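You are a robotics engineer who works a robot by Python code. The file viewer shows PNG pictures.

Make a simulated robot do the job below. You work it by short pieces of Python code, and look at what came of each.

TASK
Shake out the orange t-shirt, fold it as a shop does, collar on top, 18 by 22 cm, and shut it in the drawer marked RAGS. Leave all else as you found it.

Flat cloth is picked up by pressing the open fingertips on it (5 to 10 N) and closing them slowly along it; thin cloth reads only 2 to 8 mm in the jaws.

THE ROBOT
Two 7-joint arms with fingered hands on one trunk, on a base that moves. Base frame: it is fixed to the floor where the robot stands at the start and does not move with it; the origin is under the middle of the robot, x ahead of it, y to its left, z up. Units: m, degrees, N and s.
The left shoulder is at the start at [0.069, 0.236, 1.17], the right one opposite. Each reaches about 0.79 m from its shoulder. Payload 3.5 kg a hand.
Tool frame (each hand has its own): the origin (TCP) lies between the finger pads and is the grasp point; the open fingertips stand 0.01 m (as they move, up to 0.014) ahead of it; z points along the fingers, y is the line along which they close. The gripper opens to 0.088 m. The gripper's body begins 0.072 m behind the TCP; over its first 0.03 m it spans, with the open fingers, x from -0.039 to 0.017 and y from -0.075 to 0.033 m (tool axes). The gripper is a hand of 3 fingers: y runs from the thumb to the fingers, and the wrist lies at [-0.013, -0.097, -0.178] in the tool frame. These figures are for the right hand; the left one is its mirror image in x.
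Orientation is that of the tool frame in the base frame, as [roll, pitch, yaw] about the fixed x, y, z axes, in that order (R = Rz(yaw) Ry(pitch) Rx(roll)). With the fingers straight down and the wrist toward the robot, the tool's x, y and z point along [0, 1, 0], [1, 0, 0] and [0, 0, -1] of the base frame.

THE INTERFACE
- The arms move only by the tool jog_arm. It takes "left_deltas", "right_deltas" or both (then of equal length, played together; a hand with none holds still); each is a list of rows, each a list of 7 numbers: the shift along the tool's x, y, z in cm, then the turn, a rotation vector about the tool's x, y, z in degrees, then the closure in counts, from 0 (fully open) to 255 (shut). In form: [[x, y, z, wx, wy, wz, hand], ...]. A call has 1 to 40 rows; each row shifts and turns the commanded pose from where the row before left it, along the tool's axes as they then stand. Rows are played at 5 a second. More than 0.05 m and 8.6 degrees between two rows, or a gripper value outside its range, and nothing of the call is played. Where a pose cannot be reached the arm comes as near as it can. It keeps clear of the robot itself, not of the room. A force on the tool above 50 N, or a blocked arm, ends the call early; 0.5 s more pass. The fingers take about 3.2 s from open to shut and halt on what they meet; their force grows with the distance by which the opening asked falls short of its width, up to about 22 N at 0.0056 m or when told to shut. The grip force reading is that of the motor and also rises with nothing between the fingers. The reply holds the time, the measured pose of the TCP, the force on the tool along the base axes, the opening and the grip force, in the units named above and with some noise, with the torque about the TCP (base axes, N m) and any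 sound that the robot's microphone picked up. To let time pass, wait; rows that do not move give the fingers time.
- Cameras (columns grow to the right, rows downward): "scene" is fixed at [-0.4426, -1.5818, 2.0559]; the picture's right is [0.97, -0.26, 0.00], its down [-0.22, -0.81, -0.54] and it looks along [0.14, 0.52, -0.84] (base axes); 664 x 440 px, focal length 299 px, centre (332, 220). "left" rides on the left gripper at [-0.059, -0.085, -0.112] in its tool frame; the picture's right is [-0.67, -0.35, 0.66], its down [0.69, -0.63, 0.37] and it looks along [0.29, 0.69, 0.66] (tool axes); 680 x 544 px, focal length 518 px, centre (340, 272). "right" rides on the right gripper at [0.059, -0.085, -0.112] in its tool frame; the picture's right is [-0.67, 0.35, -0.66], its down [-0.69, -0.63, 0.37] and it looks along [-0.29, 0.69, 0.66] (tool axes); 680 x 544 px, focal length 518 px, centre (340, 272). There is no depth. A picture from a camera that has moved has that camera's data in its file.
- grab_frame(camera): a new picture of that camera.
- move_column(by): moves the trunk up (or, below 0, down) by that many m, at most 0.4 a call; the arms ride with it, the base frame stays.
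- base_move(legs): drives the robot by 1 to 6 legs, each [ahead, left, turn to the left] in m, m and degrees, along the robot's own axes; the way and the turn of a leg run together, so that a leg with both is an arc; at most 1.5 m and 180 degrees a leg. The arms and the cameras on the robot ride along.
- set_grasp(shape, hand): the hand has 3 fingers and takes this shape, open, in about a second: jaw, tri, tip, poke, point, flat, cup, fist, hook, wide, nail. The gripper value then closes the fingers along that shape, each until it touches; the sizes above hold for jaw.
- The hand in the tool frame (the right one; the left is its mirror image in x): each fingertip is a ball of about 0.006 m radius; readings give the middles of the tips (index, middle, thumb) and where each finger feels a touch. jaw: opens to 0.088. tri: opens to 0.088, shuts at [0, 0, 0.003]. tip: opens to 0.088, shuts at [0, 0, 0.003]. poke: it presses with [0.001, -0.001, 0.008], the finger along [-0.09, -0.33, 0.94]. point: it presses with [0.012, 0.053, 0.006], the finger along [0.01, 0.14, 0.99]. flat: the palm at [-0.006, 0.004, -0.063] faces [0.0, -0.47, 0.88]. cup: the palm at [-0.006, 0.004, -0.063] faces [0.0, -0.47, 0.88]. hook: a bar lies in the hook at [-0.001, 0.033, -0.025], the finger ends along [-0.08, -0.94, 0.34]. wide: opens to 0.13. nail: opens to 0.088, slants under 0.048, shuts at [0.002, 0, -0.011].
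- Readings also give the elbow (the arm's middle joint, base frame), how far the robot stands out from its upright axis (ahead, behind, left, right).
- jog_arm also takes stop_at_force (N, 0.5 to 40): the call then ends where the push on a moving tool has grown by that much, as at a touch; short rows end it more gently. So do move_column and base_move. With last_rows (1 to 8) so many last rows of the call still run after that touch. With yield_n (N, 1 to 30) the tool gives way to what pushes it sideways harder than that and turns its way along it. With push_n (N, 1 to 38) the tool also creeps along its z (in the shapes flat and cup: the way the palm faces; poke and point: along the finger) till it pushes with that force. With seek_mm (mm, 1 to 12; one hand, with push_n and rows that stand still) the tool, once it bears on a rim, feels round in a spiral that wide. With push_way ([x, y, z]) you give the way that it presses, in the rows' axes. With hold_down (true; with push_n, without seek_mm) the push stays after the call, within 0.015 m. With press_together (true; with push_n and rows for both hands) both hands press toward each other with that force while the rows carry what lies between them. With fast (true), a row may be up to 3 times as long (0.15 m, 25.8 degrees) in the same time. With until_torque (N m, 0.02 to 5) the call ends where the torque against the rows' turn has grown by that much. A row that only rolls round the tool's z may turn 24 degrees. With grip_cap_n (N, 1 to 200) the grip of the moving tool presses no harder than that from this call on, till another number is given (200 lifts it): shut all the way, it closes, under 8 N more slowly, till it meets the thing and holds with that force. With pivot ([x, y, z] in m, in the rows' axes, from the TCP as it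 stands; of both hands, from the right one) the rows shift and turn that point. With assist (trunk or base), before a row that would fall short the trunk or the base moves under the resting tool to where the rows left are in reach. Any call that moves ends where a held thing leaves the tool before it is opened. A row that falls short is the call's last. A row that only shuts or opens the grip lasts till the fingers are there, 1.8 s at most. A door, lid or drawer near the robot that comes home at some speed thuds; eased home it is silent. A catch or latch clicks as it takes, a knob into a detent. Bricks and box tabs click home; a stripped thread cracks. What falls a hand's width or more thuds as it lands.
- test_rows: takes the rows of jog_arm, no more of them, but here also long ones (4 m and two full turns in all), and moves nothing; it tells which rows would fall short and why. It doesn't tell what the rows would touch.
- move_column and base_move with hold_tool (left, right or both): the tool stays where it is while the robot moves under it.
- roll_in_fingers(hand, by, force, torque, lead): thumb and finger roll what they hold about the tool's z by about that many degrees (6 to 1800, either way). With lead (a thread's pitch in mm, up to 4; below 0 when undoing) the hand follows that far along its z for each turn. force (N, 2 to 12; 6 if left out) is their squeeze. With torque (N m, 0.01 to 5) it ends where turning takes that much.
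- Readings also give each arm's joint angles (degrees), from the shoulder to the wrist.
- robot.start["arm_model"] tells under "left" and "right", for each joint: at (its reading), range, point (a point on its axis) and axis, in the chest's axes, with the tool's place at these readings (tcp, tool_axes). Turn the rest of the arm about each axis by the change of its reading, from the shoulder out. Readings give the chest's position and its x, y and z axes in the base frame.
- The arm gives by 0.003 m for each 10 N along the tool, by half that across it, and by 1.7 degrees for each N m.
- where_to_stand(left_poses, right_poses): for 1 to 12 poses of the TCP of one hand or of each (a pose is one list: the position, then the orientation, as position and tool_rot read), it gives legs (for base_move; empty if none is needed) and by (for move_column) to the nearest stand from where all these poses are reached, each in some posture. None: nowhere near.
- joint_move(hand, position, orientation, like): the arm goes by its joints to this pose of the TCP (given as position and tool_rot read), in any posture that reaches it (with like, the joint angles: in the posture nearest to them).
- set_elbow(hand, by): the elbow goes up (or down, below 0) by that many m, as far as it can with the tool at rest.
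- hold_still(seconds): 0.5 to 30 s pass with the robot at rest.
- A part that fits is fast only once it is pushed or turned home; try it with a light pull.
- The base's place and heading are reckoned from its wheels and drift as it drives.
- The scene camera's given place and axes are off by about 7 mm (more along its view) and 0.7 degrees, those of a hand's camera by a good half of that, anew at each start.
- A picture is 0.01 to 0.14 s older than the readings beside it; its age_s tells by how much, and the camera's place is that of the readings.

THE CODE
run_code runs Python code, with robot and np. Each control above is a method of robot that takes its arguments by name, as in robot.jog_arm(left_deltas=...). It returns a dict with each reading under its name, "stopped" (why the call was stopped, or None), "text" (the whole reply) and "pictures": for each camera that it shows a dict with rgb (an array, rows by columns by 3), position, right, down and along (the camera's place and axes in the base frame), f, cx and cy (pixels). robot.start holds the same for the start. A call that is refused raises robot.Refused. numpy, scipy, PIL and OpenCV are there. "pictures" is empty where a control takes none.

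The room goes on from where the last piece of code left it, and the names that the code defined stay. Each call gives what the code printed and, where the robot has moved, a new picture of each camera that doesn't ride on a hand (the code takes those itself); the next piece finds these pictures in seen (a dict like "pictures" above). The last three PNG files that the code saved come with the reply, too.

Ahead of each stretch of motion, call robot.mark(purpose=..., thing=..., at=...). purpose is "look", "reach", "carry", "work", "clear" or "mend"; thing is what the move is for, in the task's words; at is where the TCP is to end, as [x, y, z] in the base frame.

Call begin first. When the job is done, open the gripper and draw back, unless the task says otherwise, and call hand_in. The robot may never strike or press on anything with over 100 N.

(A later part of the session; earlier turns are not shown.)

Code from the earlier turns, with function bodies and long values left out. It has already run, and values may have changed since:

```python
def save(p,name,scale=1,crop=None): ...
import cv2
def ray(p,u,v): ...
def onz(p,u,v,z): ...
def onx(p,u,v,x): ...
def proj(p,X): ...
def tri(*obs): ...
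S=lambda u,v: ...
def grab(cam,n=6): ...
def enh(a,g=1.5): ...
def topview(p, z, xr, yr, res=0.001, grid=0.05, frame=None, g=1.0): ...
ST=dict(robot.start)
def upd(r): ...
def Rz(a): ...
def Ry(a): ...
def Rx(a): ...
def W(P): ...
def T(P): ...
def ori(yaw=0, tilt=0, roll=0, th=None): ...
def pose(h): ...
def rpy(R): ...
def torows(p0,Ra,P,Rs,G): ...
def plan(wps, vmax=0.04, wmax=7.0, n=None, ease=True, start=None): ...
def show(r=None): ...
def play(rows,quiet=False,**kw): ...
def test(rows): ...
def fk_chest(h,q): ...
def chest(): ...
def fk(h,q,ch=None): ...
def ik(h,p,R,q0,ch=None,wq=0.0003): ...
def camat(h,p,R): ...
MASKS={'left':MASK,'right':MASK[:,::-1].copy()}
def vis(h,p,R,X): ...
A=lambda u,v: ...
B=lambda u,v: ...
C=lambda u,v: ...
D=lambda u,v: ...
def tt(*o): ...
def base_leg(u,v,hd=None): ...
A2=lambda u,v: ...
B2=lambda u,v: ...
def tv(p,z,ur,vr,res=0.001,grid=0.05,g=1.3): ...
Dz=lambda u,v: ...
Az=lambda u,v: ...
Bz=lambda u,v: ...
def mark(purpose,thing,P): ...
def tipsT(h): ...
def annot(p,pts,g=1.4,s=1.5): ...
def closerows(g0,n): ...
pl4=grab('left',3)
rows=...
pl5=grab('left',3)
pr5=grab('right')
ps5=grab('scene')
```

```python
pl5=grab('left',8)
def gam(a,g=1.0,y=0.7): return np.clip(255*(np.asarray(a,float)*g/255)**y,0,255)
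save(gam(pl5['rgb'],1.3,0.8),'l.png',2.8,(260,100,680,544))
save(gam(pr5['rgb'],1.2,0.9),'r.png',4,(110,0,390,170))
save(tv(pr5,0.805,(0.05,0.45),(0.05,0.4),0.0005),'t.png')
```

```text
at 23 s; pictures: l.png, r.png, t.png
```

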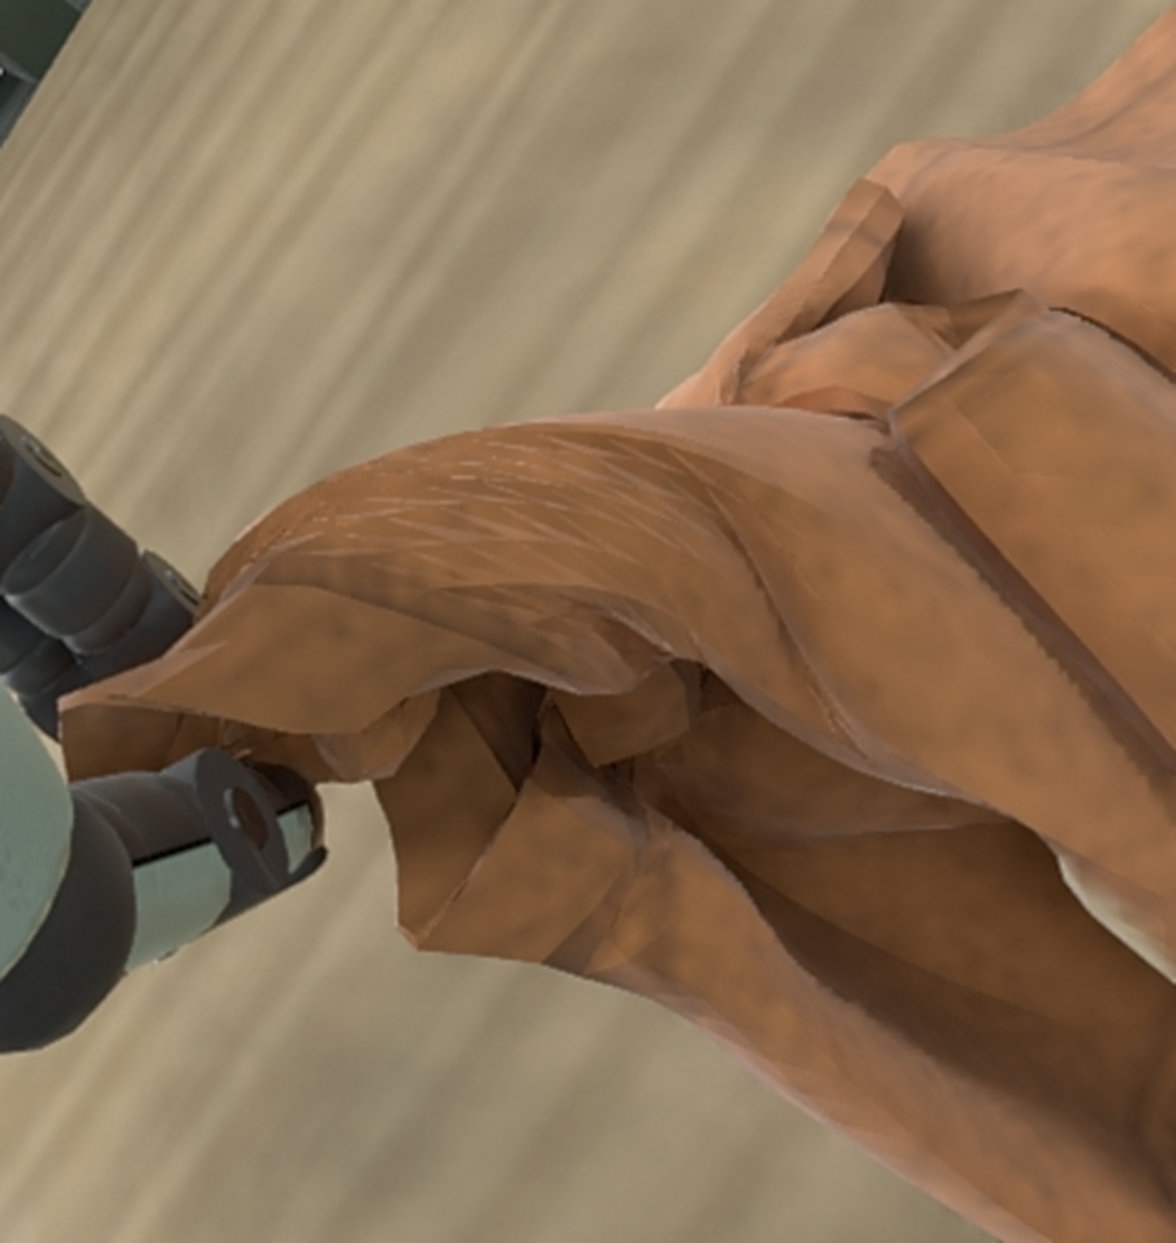

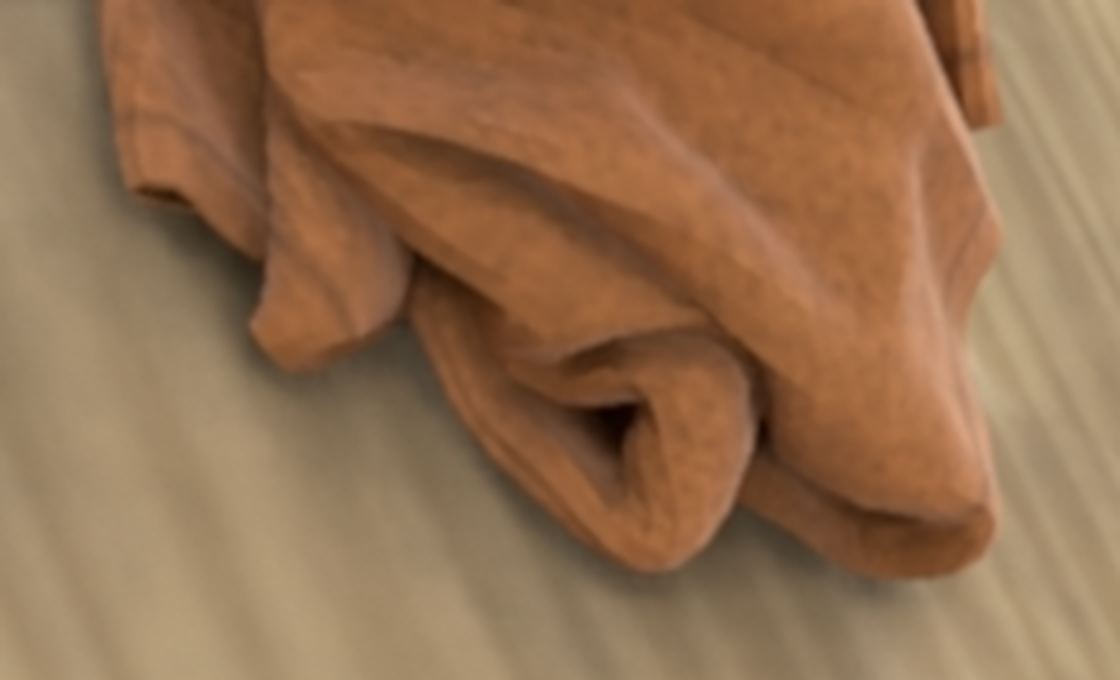

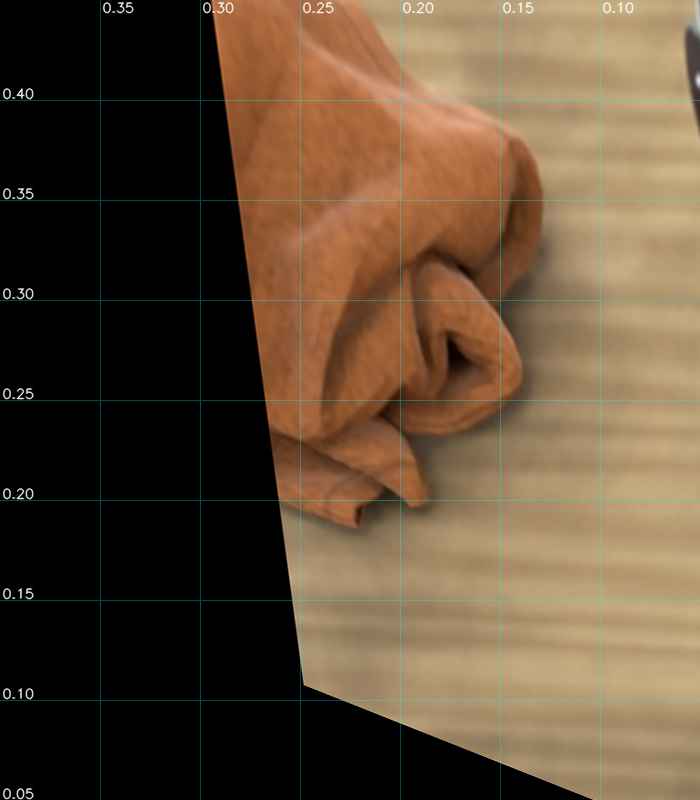

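```python
def visfrac(h,P,R,X):
    c=camat(h,W(P),R); Xw=W(X); uv=proj(c,Xw); z=(Xw-c['position'])@c['along']
    ok=(uv[:,0]>=0)&(uv[:,0]<680)&(uv[:,1]>=0)&(uv[:,1]<544)&(z>0)
    ok[ok]=MASKS[h][uv[ok,1].astype(int),uv[ok,0].astype(int)]==0
    return ok.mean()
X=np.array([[0.25+a,0.17+b,z] for a,b in[(0,0),(0.08,-0.06),(-0.08,0.06)] for z in np.linspace(0.85,1.36,12)])
res=[]
for P in ([0.12,-0.2,1.1],[0.12,-0.2,1.2],[0.15,-0.2,1.0],[0.2,-0.2,1.1],[0.1,-0.15,1.2]):
    for y in (20,35,50,65,80):
        for t in (20,35,50,65):
            res.append((round(visfrac('right',P,ori(y,t),X),2),P,y,t))
res.sort(key=lambda a:-a[0])
for a in res[:10]: print(a,ik('right',W(a[1]),ori(a[2],a[3]),np.array(ST['right_joint angles'])))
print(ik('left',W([0.25,0.17,1.38]),ori(-25,30),np.array(ST['left_joint angles'])))
```

```text
(np.float64(0.94), [0.2, -0.2, 1.1], 80, 50) (array([  49.9,   19. ,   36.9,   86.6,  146.3, -139.5,    6.6]), 0.0, 0.0, array([ 0.622, -0.366,  0.972]))
(np.float64(0.92), [0.12, -0.2, 1.1], 65, 50) (array([  36.2,   12.5,   42.4,  118.7,  137.7, -130.1,   15.9]), 0.0, 0.0, array([ 0.56 , -0.365,  0.914]))
(np.float64(0.92), [0.12, -0.2, 1.2], 65, 35) (array([  51.7,   34.4,   31.4,  114.4,  142.3, -132.8,   37.8]), 0.0, 0.0, array([ 0.634, -0.431,  1.015]))
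(np.float64(0.89), [0.12, -0.2, 1.2], 80, 35) (array([  54.6,   35.7,   28.2,  103.4,  157.1, -138.2,   32.4]), 0.0, 0.0, array([ 0.643, -0.43 ,  1.029]))
(np.float64(0.89), [0.15, -0.2, 1.0], 80, 50) (array([  34.9,   11.8,   38.6,   94.4,  150.8, -144.7,    1.7]), 0.0, 0.0, array([ 0.553, -0.362,  0.909]))
(np.float64(0.89), [0.2, -0.2, 1.1], 80, 35) (array([  51.8,   26.1,   27.8,   87.9,  145.4, -143. ,   12.4]), 0.0, 0.0, array([ 0.634, -0.391,  0.994]))
(np.float64(0.89), [0.1, -0.15, 1.2], 65, 35) (array([  52.1,   31.3,   26.5,  123.4,  135.9, -127.6,   42.3]), 0.0, 0.0, array([ 0.636, -0.414,  1.008]))
(np.float64(0.86), [0.12, -0.2, 1.1], 80, 35) (array([  41.1,   27. ,   30.1,  107.7,  153.7, -140.9,   22.5]), 0.0, 0.0, array([ 0.595, -0.419,  0.958]))
(np.float64(0.86), [0.12, -0.2, 1.1], 80, 50) (array([  39.5,   17.7,   38.4,  106.4,  154.4, -138.2,   16.9]), 0.0, 0.0, array([ 0.58 , -0.382,  0.933]))
(np.float64(0.86), [0.15, -0.2, 1.0], 65, 65) (array([ 20.9,  75.9, -33.5, 101.9,   1.3,  55.9,  39.3]), 0.0001, 0.0, array([ 0.51 , -0.6  ,  1.078]))
(array([103.8,  58.8, -34.7,  89.9,  99.6, -93.5,  58.3]), 0.0, 0.0, array([0.498, 0.33 , 1.278]))
at 23 s; pictures: none, as the robot has not moved
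```

```python
rows=plan({'left':[(W([0.29,0.25,1.12]),ori(-22,10),255),(W([0.26,0.18,1.38]),ori(-25,30),255)],'right':[(W([0.10,-0.10,1.04]),ori(38,15),60),(W([0.14,-0.18,1.16]),ori(58,36),60)]},vmax=0.04)
r=test(rows)
if 'every row' in r['text']:
    mark('work','orange t-shirt',[0.26,0.18,1.38])
    r=play(rows)
    pl6=grab('left',3); pr6=grab('right'); ps6=grab('scene')
    save(gam(pl6['rgb'],1.3,0.8),'l.png',1.5); save(gam(pr6['rgb'],1.2,0.8),'r.png',1.8); save(ps6,'s.png',6,(380,0,560,150))
```

```text
14 rows: every row is in reach
left fingertips at the last pose, as now bent (base frame): [[0.811, 0.136, 1.382], [0.811, 0.146, 1.383], [0.798, 0.141, 1.377]]
right fingertips at the last pose, as now bent (base frame): [[0.765, -0.205, 1.18], [0.779, -0.21, 1.18], [0.748, -0.267, 1.135]]
left T [0.2598 0.1791 1.3802] rot [150.4, -0.2, 76.6] F [0.7, 0.1, -1.9] w 0.0066 gf 22.0 elbowT [1.000e-03 4.270e-01 1.276e+00] q [102.7, 58.9, -32.9, 87.8, 100.4, -93.8, 55.1]
right T [ 0.1395 -0.1806  1.1598] rot [144.0, -0.2, 159.8] F [-0.9, -3.8, 1.9] w 0.0661 gf 0.1 elbowT [-0.104 -0.43   1.022] q [35.5, 52.8, 16.0, 120.7, 121.8, -86.2, 13.8]
clock 27.3 stopped None base [0.2757, -0.1174, 11.9] chest [0.2877, -0.1159, 1.161] [-0.237, 0.218]
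  > left joints allow a turn about the tool's z of: [90.0, -110.0]
  > right joints allow a turn about the tool's z of: [110.0, -60.0]
at 29 s; pictures: scene, l.png, r.png, s.png
```

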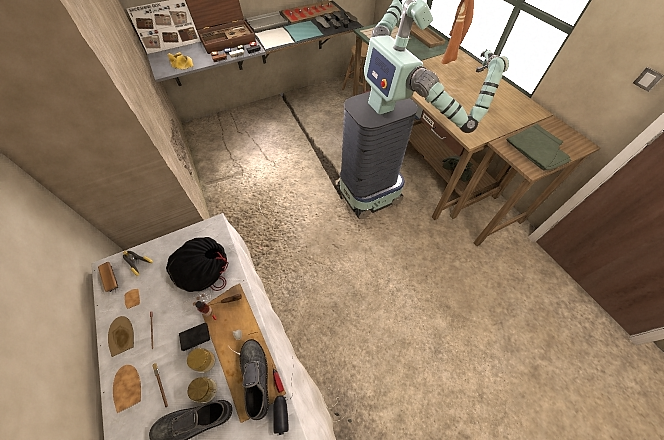

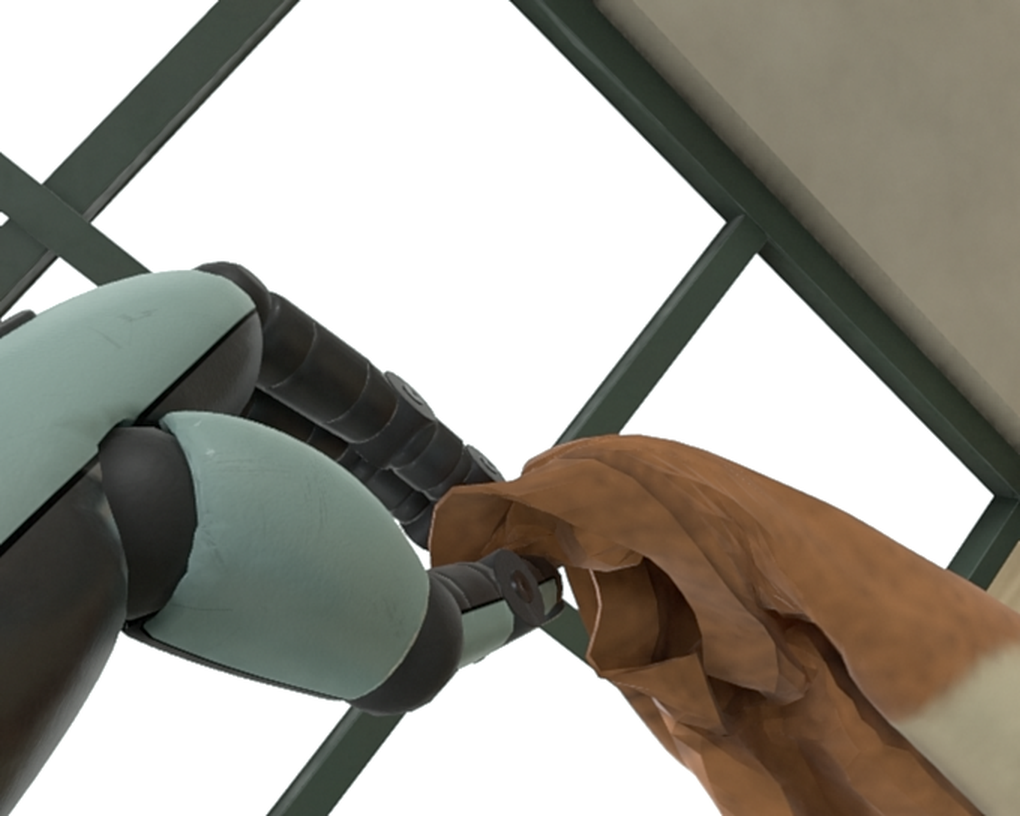

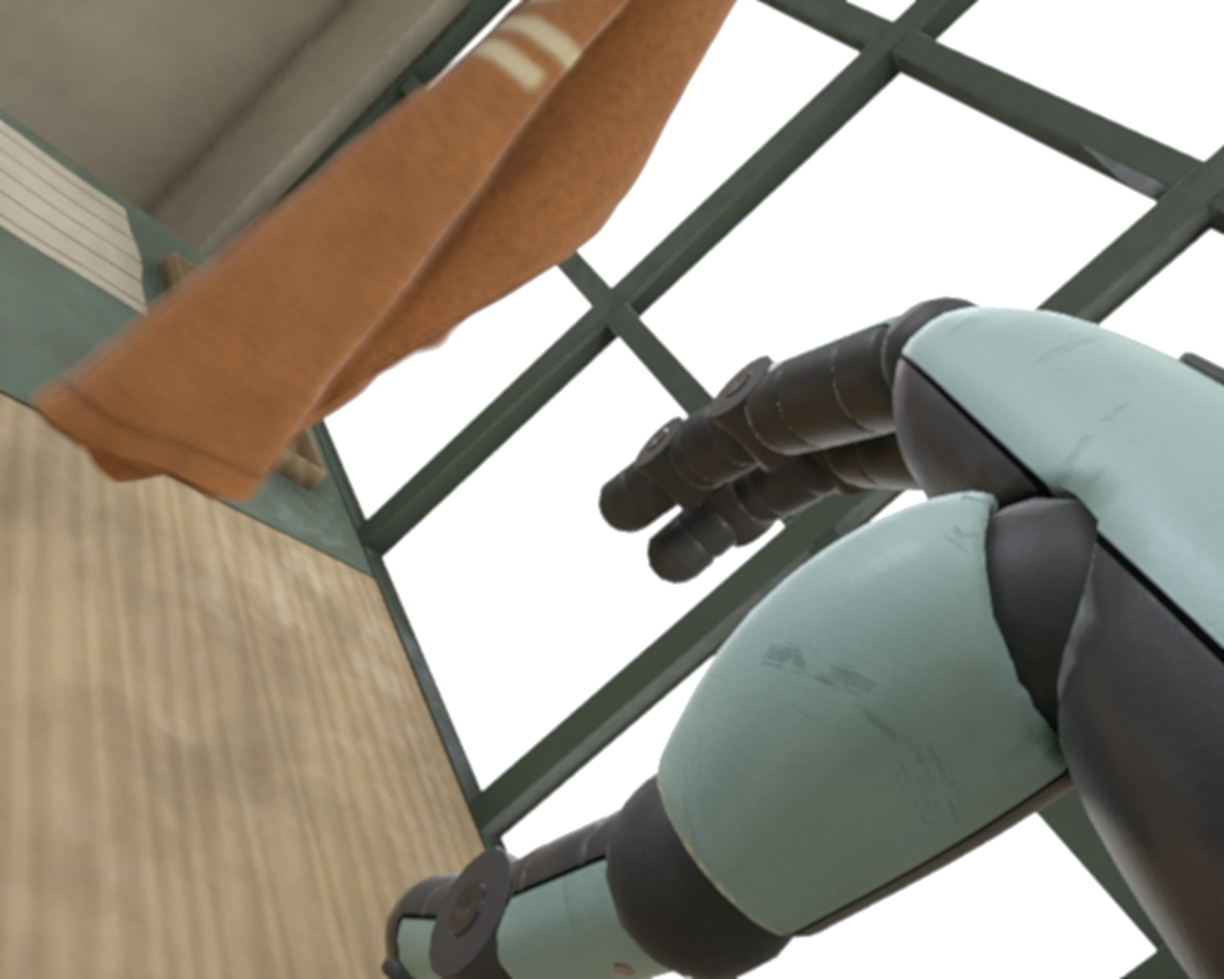

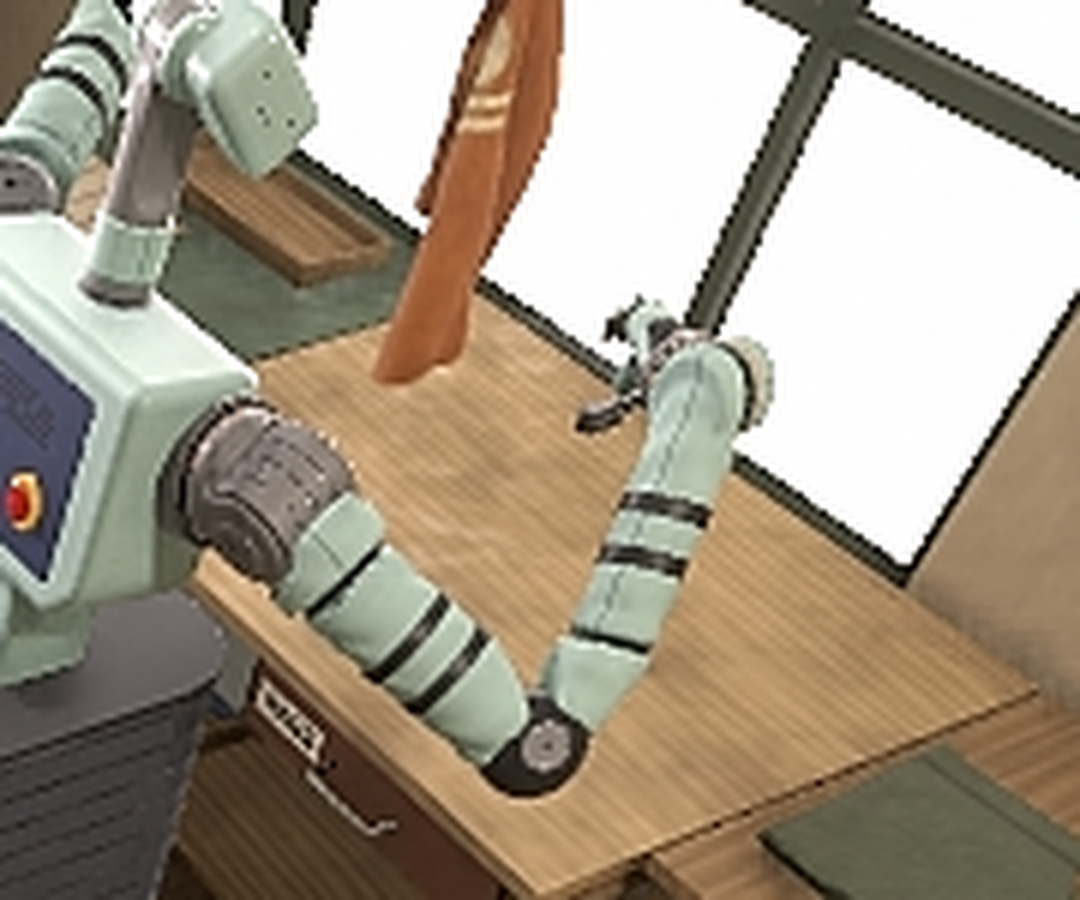

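```python
r=upd(robot.hold_still(seconds=3)); 
pl6=grab('left',3); pr6=grab('right',4); ps6=grab('scene',6)
def virt(p,look,f=700,size=(900,1000),g=1.2,y=0.8):
    # upright virtual camera from the same place, aimed at a point (table coords)
    a=W(look)-p['position']; a/=np.linalg.norm(a); rt=np.cross(a,[0,0,1]); rt/=np.linalg.norm(rt); dn=np.cross(a,rt)
    U,V=np.meshgrid(np.arange(size[0]),np.arange(size[1]))
    d=a+rt*((U-size[0]/2)/f)[...,None]+dn*((V-size[1]/2)/f)[...,None]
    uv=proj(p,d.reshape(-1,3)+p['position']).reshape(size[1],size[0],2).astype(np.float32)
    im=cv2.remap(gam(p['rgb'],g,y).astype(np.uint8),uv[...,0],uv[...,1],cv2.INTER_CUBIC)
    return dict(rgb=im,position=p['position'],right=rt,down=dn,along=a,f=f,cx=size[0]/2,cy=size[1]/2)
v1=virt(pr6,[0.26,0.18,1.15],900,(600,1000)); v2=virt(ps6,[0.26,0.18,1.15],4200,(600,1000),1.0,1.0)
save(np.hstack([v1['rgb'],v2['rgb']]),'v.png'); save(gam(pl6['rgb'],1.3,0.8),'l.png',1.5)
print(ST['clock'])
```

```text
32.3
at 32 s; pictures: scene, v.png, l.png
```

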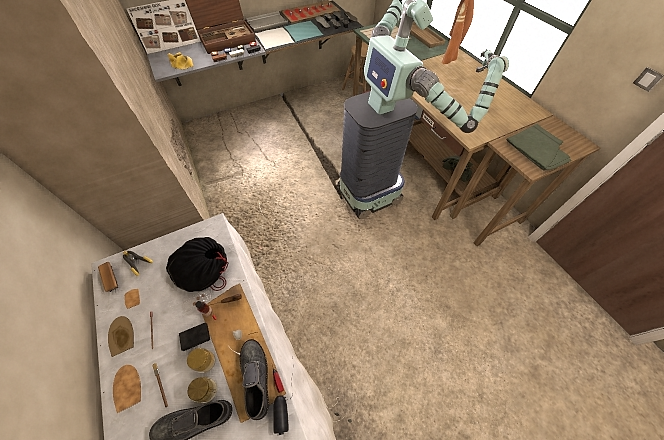

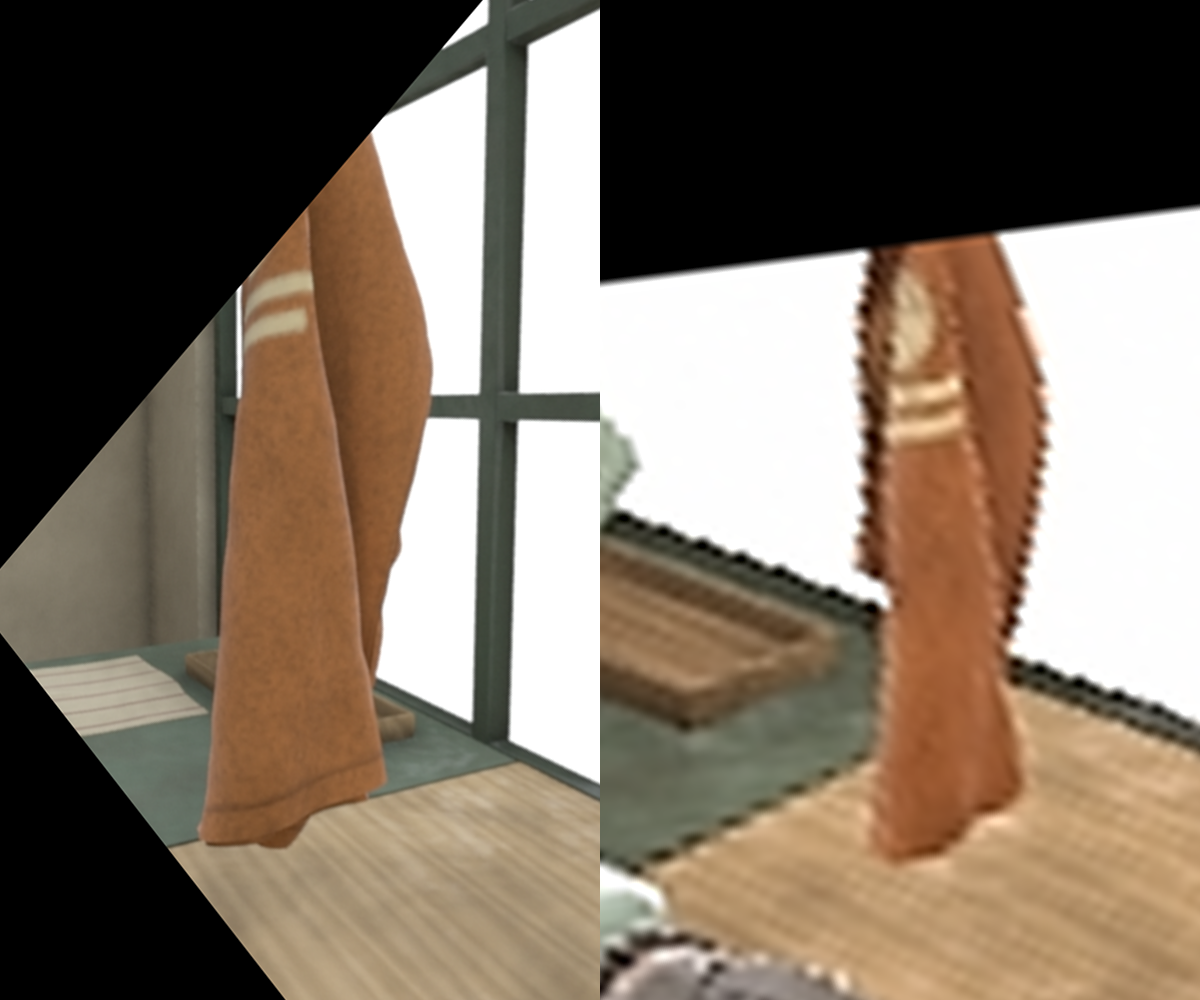

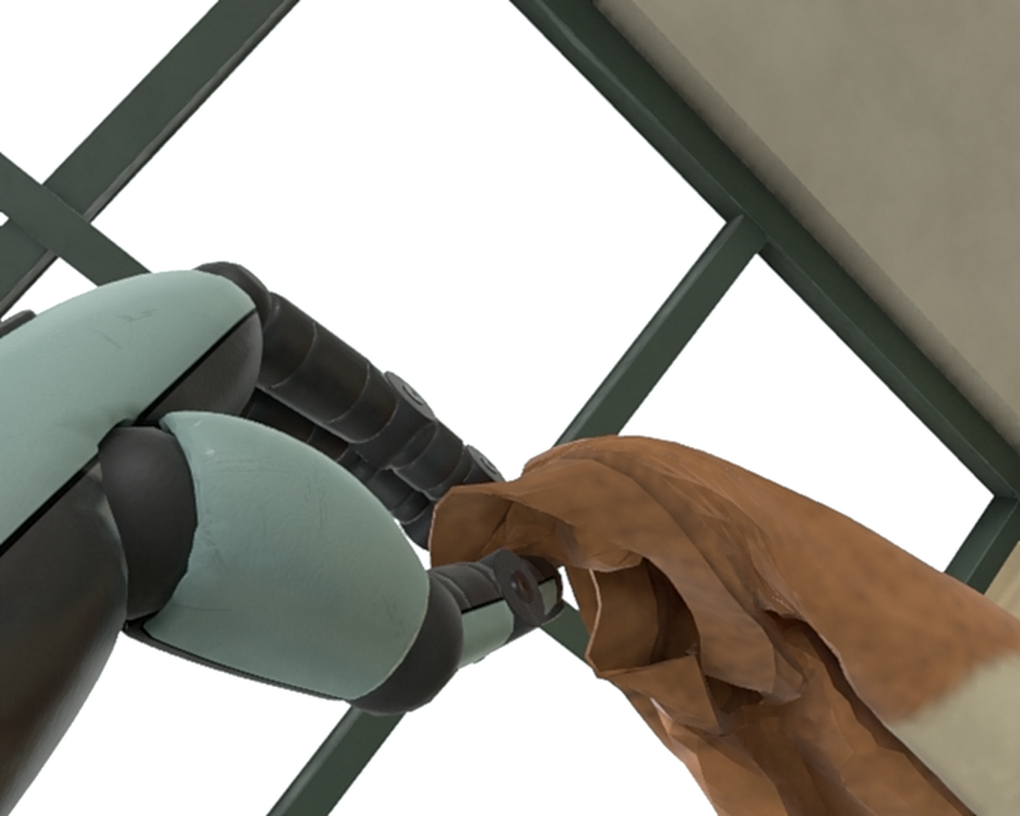

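```python
rows=plan({'left':[(W([0.39,0.16,1.29]),ori(-50,28),255),(W([0.385,0.13,1.20]),ori(-58,22),255),(W([0.27,0.08,1.0]),ori(-66,10),255),(W([0.17,0.05,0.87]),ori(-70,0),255),(W([0.11,0.04,0.825]),ori(-70,0),255)],
 'right':[(W([0.125,-0.18,1.13]),ori(52,26),60),(W([0.11,-0.18,1.11]),ori(48,18),60),(W([0.10,-0.17,1.09]),ori(44,8),60),(W([0.09,-0.16,1.07]),ori(40,0),60),(W([0.085,-0.16,1.06]),ori(40,-3),60)]},vmax=0.04)
r=test(rows)
if 'every row' in r['text']:
    mark('work','orange t-shirt',[0.11,0.04,0.825])
    r=play(rows)
    pl7=grab('left',3); pr7=grab('right'); ps7=grab('scene')
    save(gam(pl7['rgb'],1.3,0.8),'l.png',1.5); save(gam(pr7['rgb'],1.2,0.9),'r.png',1.8); save(np.hstack([tv(p,0.81,(0.0,0.6),(-0.25,0.35),0.001) for p in(pr7,ps7)]),'t.png')
```

```text
22 rows: every row is in reach
left fingertips at the last pose, as now bent (base frame): [[0.691, -0.038, 0.822], [0.699, -0.032, 0.823], [0.684, -0.025, 0.825]]
right fingertips at the last pose, as now bent (base frame): [[0.721, -0.195, 1.055], [0.732, -0.204, 1.055], [0.677, -0.26, 1.06]]
left T [0.1123 0.0378 0.825 ] rot [179.6, 0.0, 32.1] F [0.3, -0.5, 1.3] w 0.0063 gf 21.6 elbowT [-0.047  0.384  0.958] q [44.2, 31.3, -48.7, 107.6, 73.8, -77.5, 17.7]
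right T [ 0.0845 -0.1601  1.0596] rot [-177.2, 0.1, 142.0] F [-0.9, -1.1, 1.7] w 0.0661 gf 0.1 elbowT [-0.095 -0.463  1.132] q [51.1, 73.7, -18.3, 134.8, 114.5, -98.4, 58.0]
clock 37.4 stopped None base [0.2757, -0.1174, 11.9] chest [0.2877, -0.1162, 1.1604] [-0.237, 0.218]
  > left joints allow a turn about the tool's z of: [250.0, -90.0]
  > right joints allow a turn about the tool's z of: [80.0, -80.0]
at 39 s; pictures: scene, l.png, r.png, t.png
```

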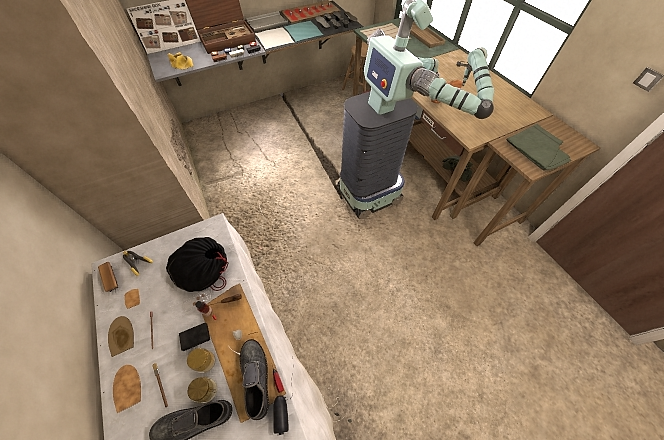

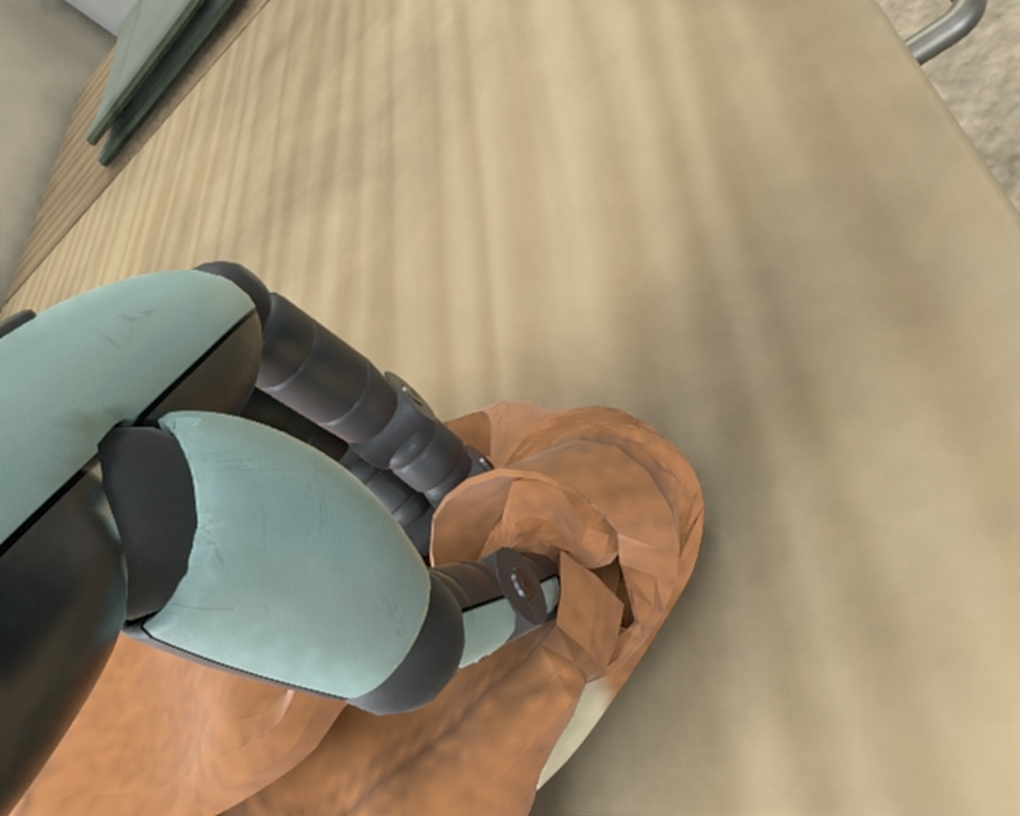

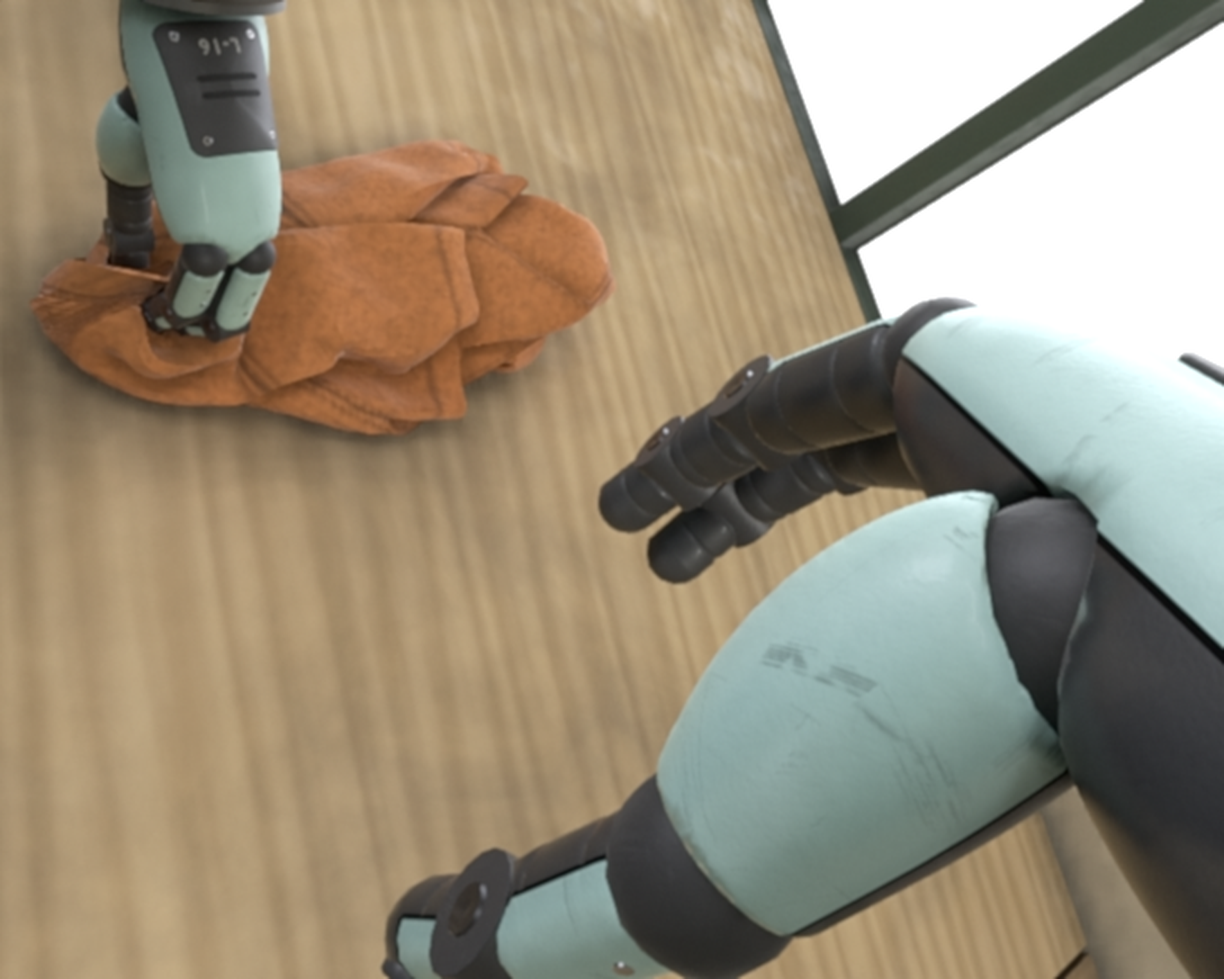

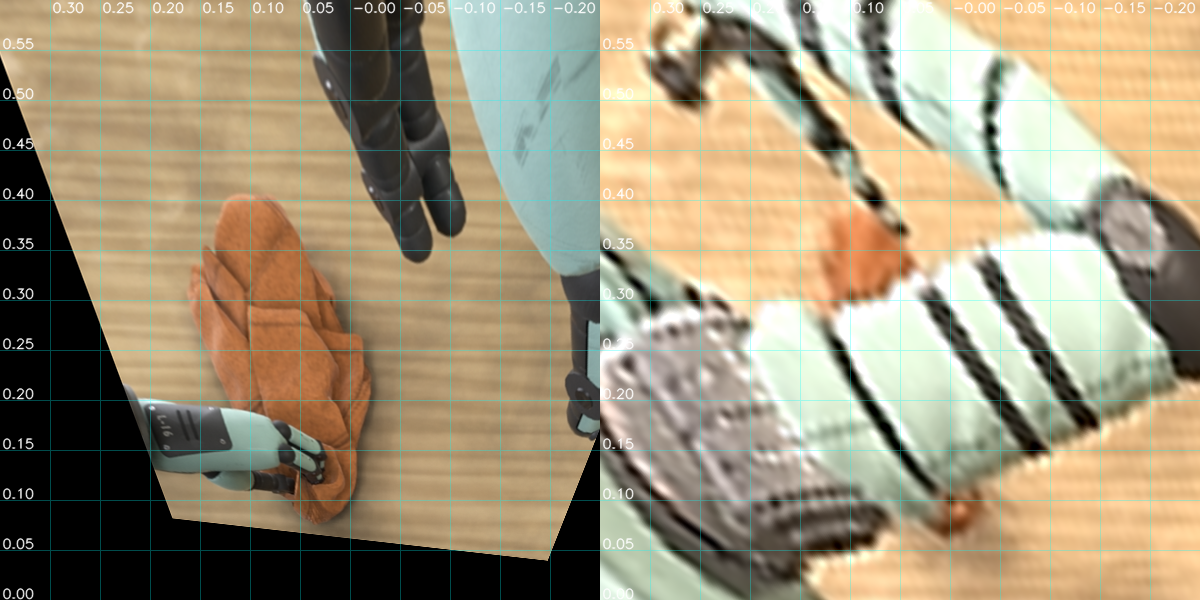

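```python
mark('clear','orange t-shirt',[0.07,0.17,1.0])
r=play({'left_deltas':[[0,0,0,0,0,0,150]]},quiet=True)
rows=plan({'left':[(W([0.11,0.045,0.875]),ori(-70),130),(W([0.07,0.16,1.0]),ori(-32,-3),100)]},vmax=0.035)
r=play(rows)
pl8=grab('left'); pr8=grab('right')
vl=virt(pl8,[0.22,0.07,0.81],1200,(800,1000),1.4); vr=virt(pr8,[0.22,0.07,0.81],1400,(800,1000),1.15)
save(np.hstack([vl['rgb'],vr['rgb']]),'v.png'); save(np.hstack([tv(p,0.82,(0.03,0.45),(-0.08,0.24),0.0005) for p in(pl8,pr8)]),'t.png')
```

```text
left T [0.0691 0.1596 1.0004] rot [-177.0, -0.2, 69.9] F [-0.2, 0.4, 0.4] w 0.0522 gf 0.1 elbowT [-0.037  0.489  1.102] q [59.6, 61.1, -39.6, 141.8, 95.6, -105.1, 86.0]
right T [ 0.0851 -0.1595  1.0598] rot [-177.2, 0.1, 142.0] F [-1.3, -0.4, 1.8] w 0.0661 gf 0.0 elbowT [-0.094 -0.463  1.131] q [51.4, 73.6, -18.5, 134.7, 114.6, -98.5, 58.0]
clock 42.6 stopped None base [0.2757, -0.1174, 11.9] chest [0.2874, -0.1159, 1.1601] [-0.237, 0.218]
  > left joints allow a turn about the tool's z of: [110.0, -50.0]
at 43 s; pictures: scene, v.png, t.png
```

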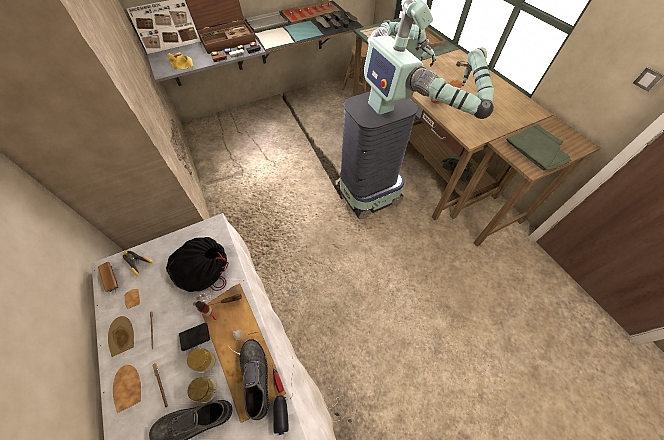

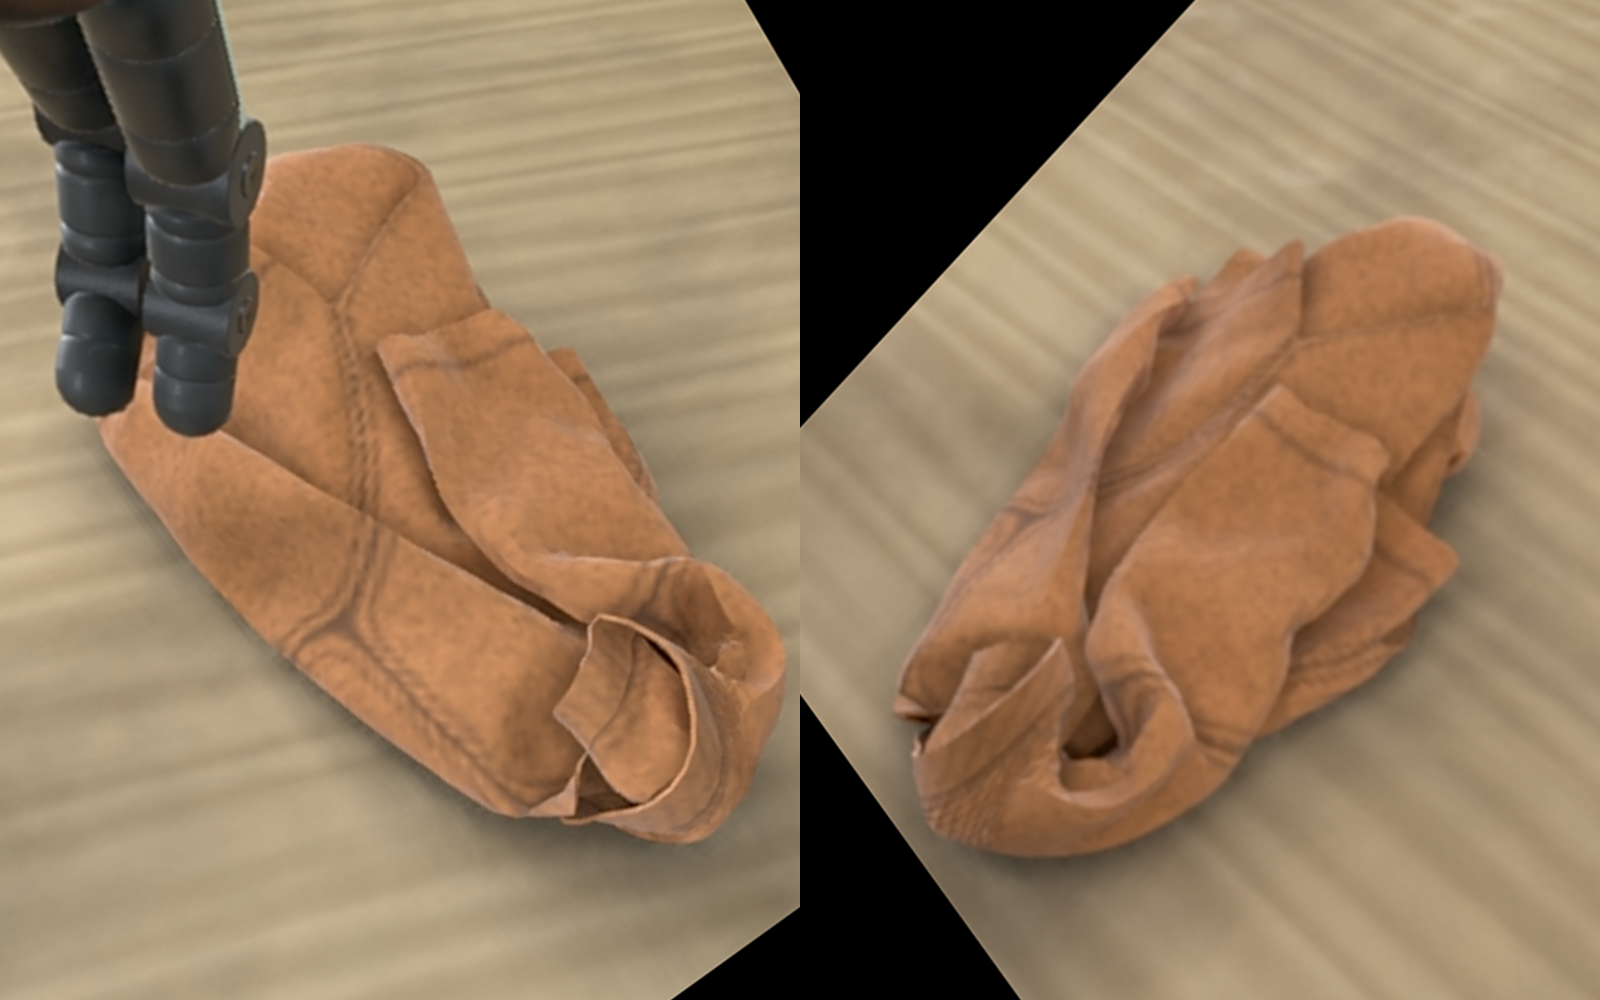

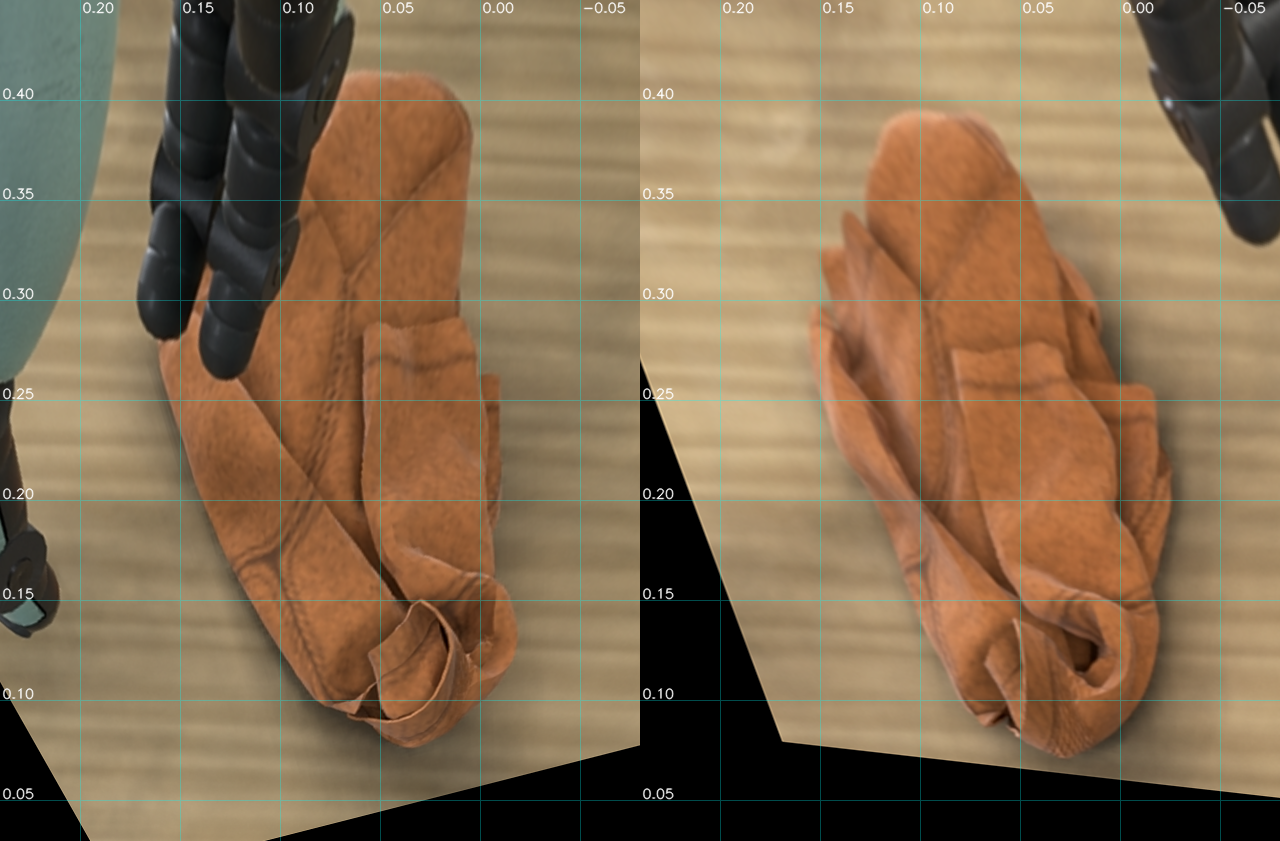

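```python
pl8=grab('left',12); pr8=grab('right',12)
def sharp(a,s=2.0,k=1.0):
    a=a.astype(np.float32); return np.clip(a+k*(a-cv2.GaussianBlur(a,(0,0),s)),0,255).astype(np.uint8)
zl=virt(pl8,[0.145,0.045,0.82],2200,(800,800),1.4); zr=virt(pr8,[0.145,0.045,0.82],2900,(800,800),1.15)
save(np.hstack([sharp(zl['rgb'],6),sharp(zr['rgb'],8)]),'v.png')
VL=lambda u,v:(vl,u,v); VR=lambda u,v:(vr,u-800,v)
print('R cuff corner a',tt(VL(378,345),VR(1280,387)))
print('R cuff corner b',tt(VL(497,310),VR(1382,445)))
print('R cuff corner c',tt(VL(573,350),VR(1458,555)))
print('L armpit',tt(VL(338,305),VR(1295,345)))
print('L shoulder',tt(VL(345,628),VR(1015,515)))
print('collar peak',tt(VL(598,618),VR(1060,640)))
print('R seam ridge',tt(VL(665,563),VR(1160,672)))
```

```text
R cuff corner a (array([0.2553, 0.0656, 0.8461]), [0.0016, 0.0016])
R cuff corner b (array([0.2581, 0.0222, 0.8472]), [0.0018, 0.0018])
R cuff corner c (array([ 0.2624, -0.0115,  0.8156]), [0.0018, 0.0018])
L armpit (array([0.2721, 0.0739, 0.8508]), [0.0025, 0.0025])
L shoulder (array([0.1662, 0.1037, 0.8207]), [0.0022, 0.0022])
collar peak (array([0.1332, 0.0398, 0.8424]), [0.0023, 0.0023])
R seam ridge (array([0.1472, 0.0122, 0.8393]), [0.0019, 0.0019])
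at 43 s; pictures: v.png
```

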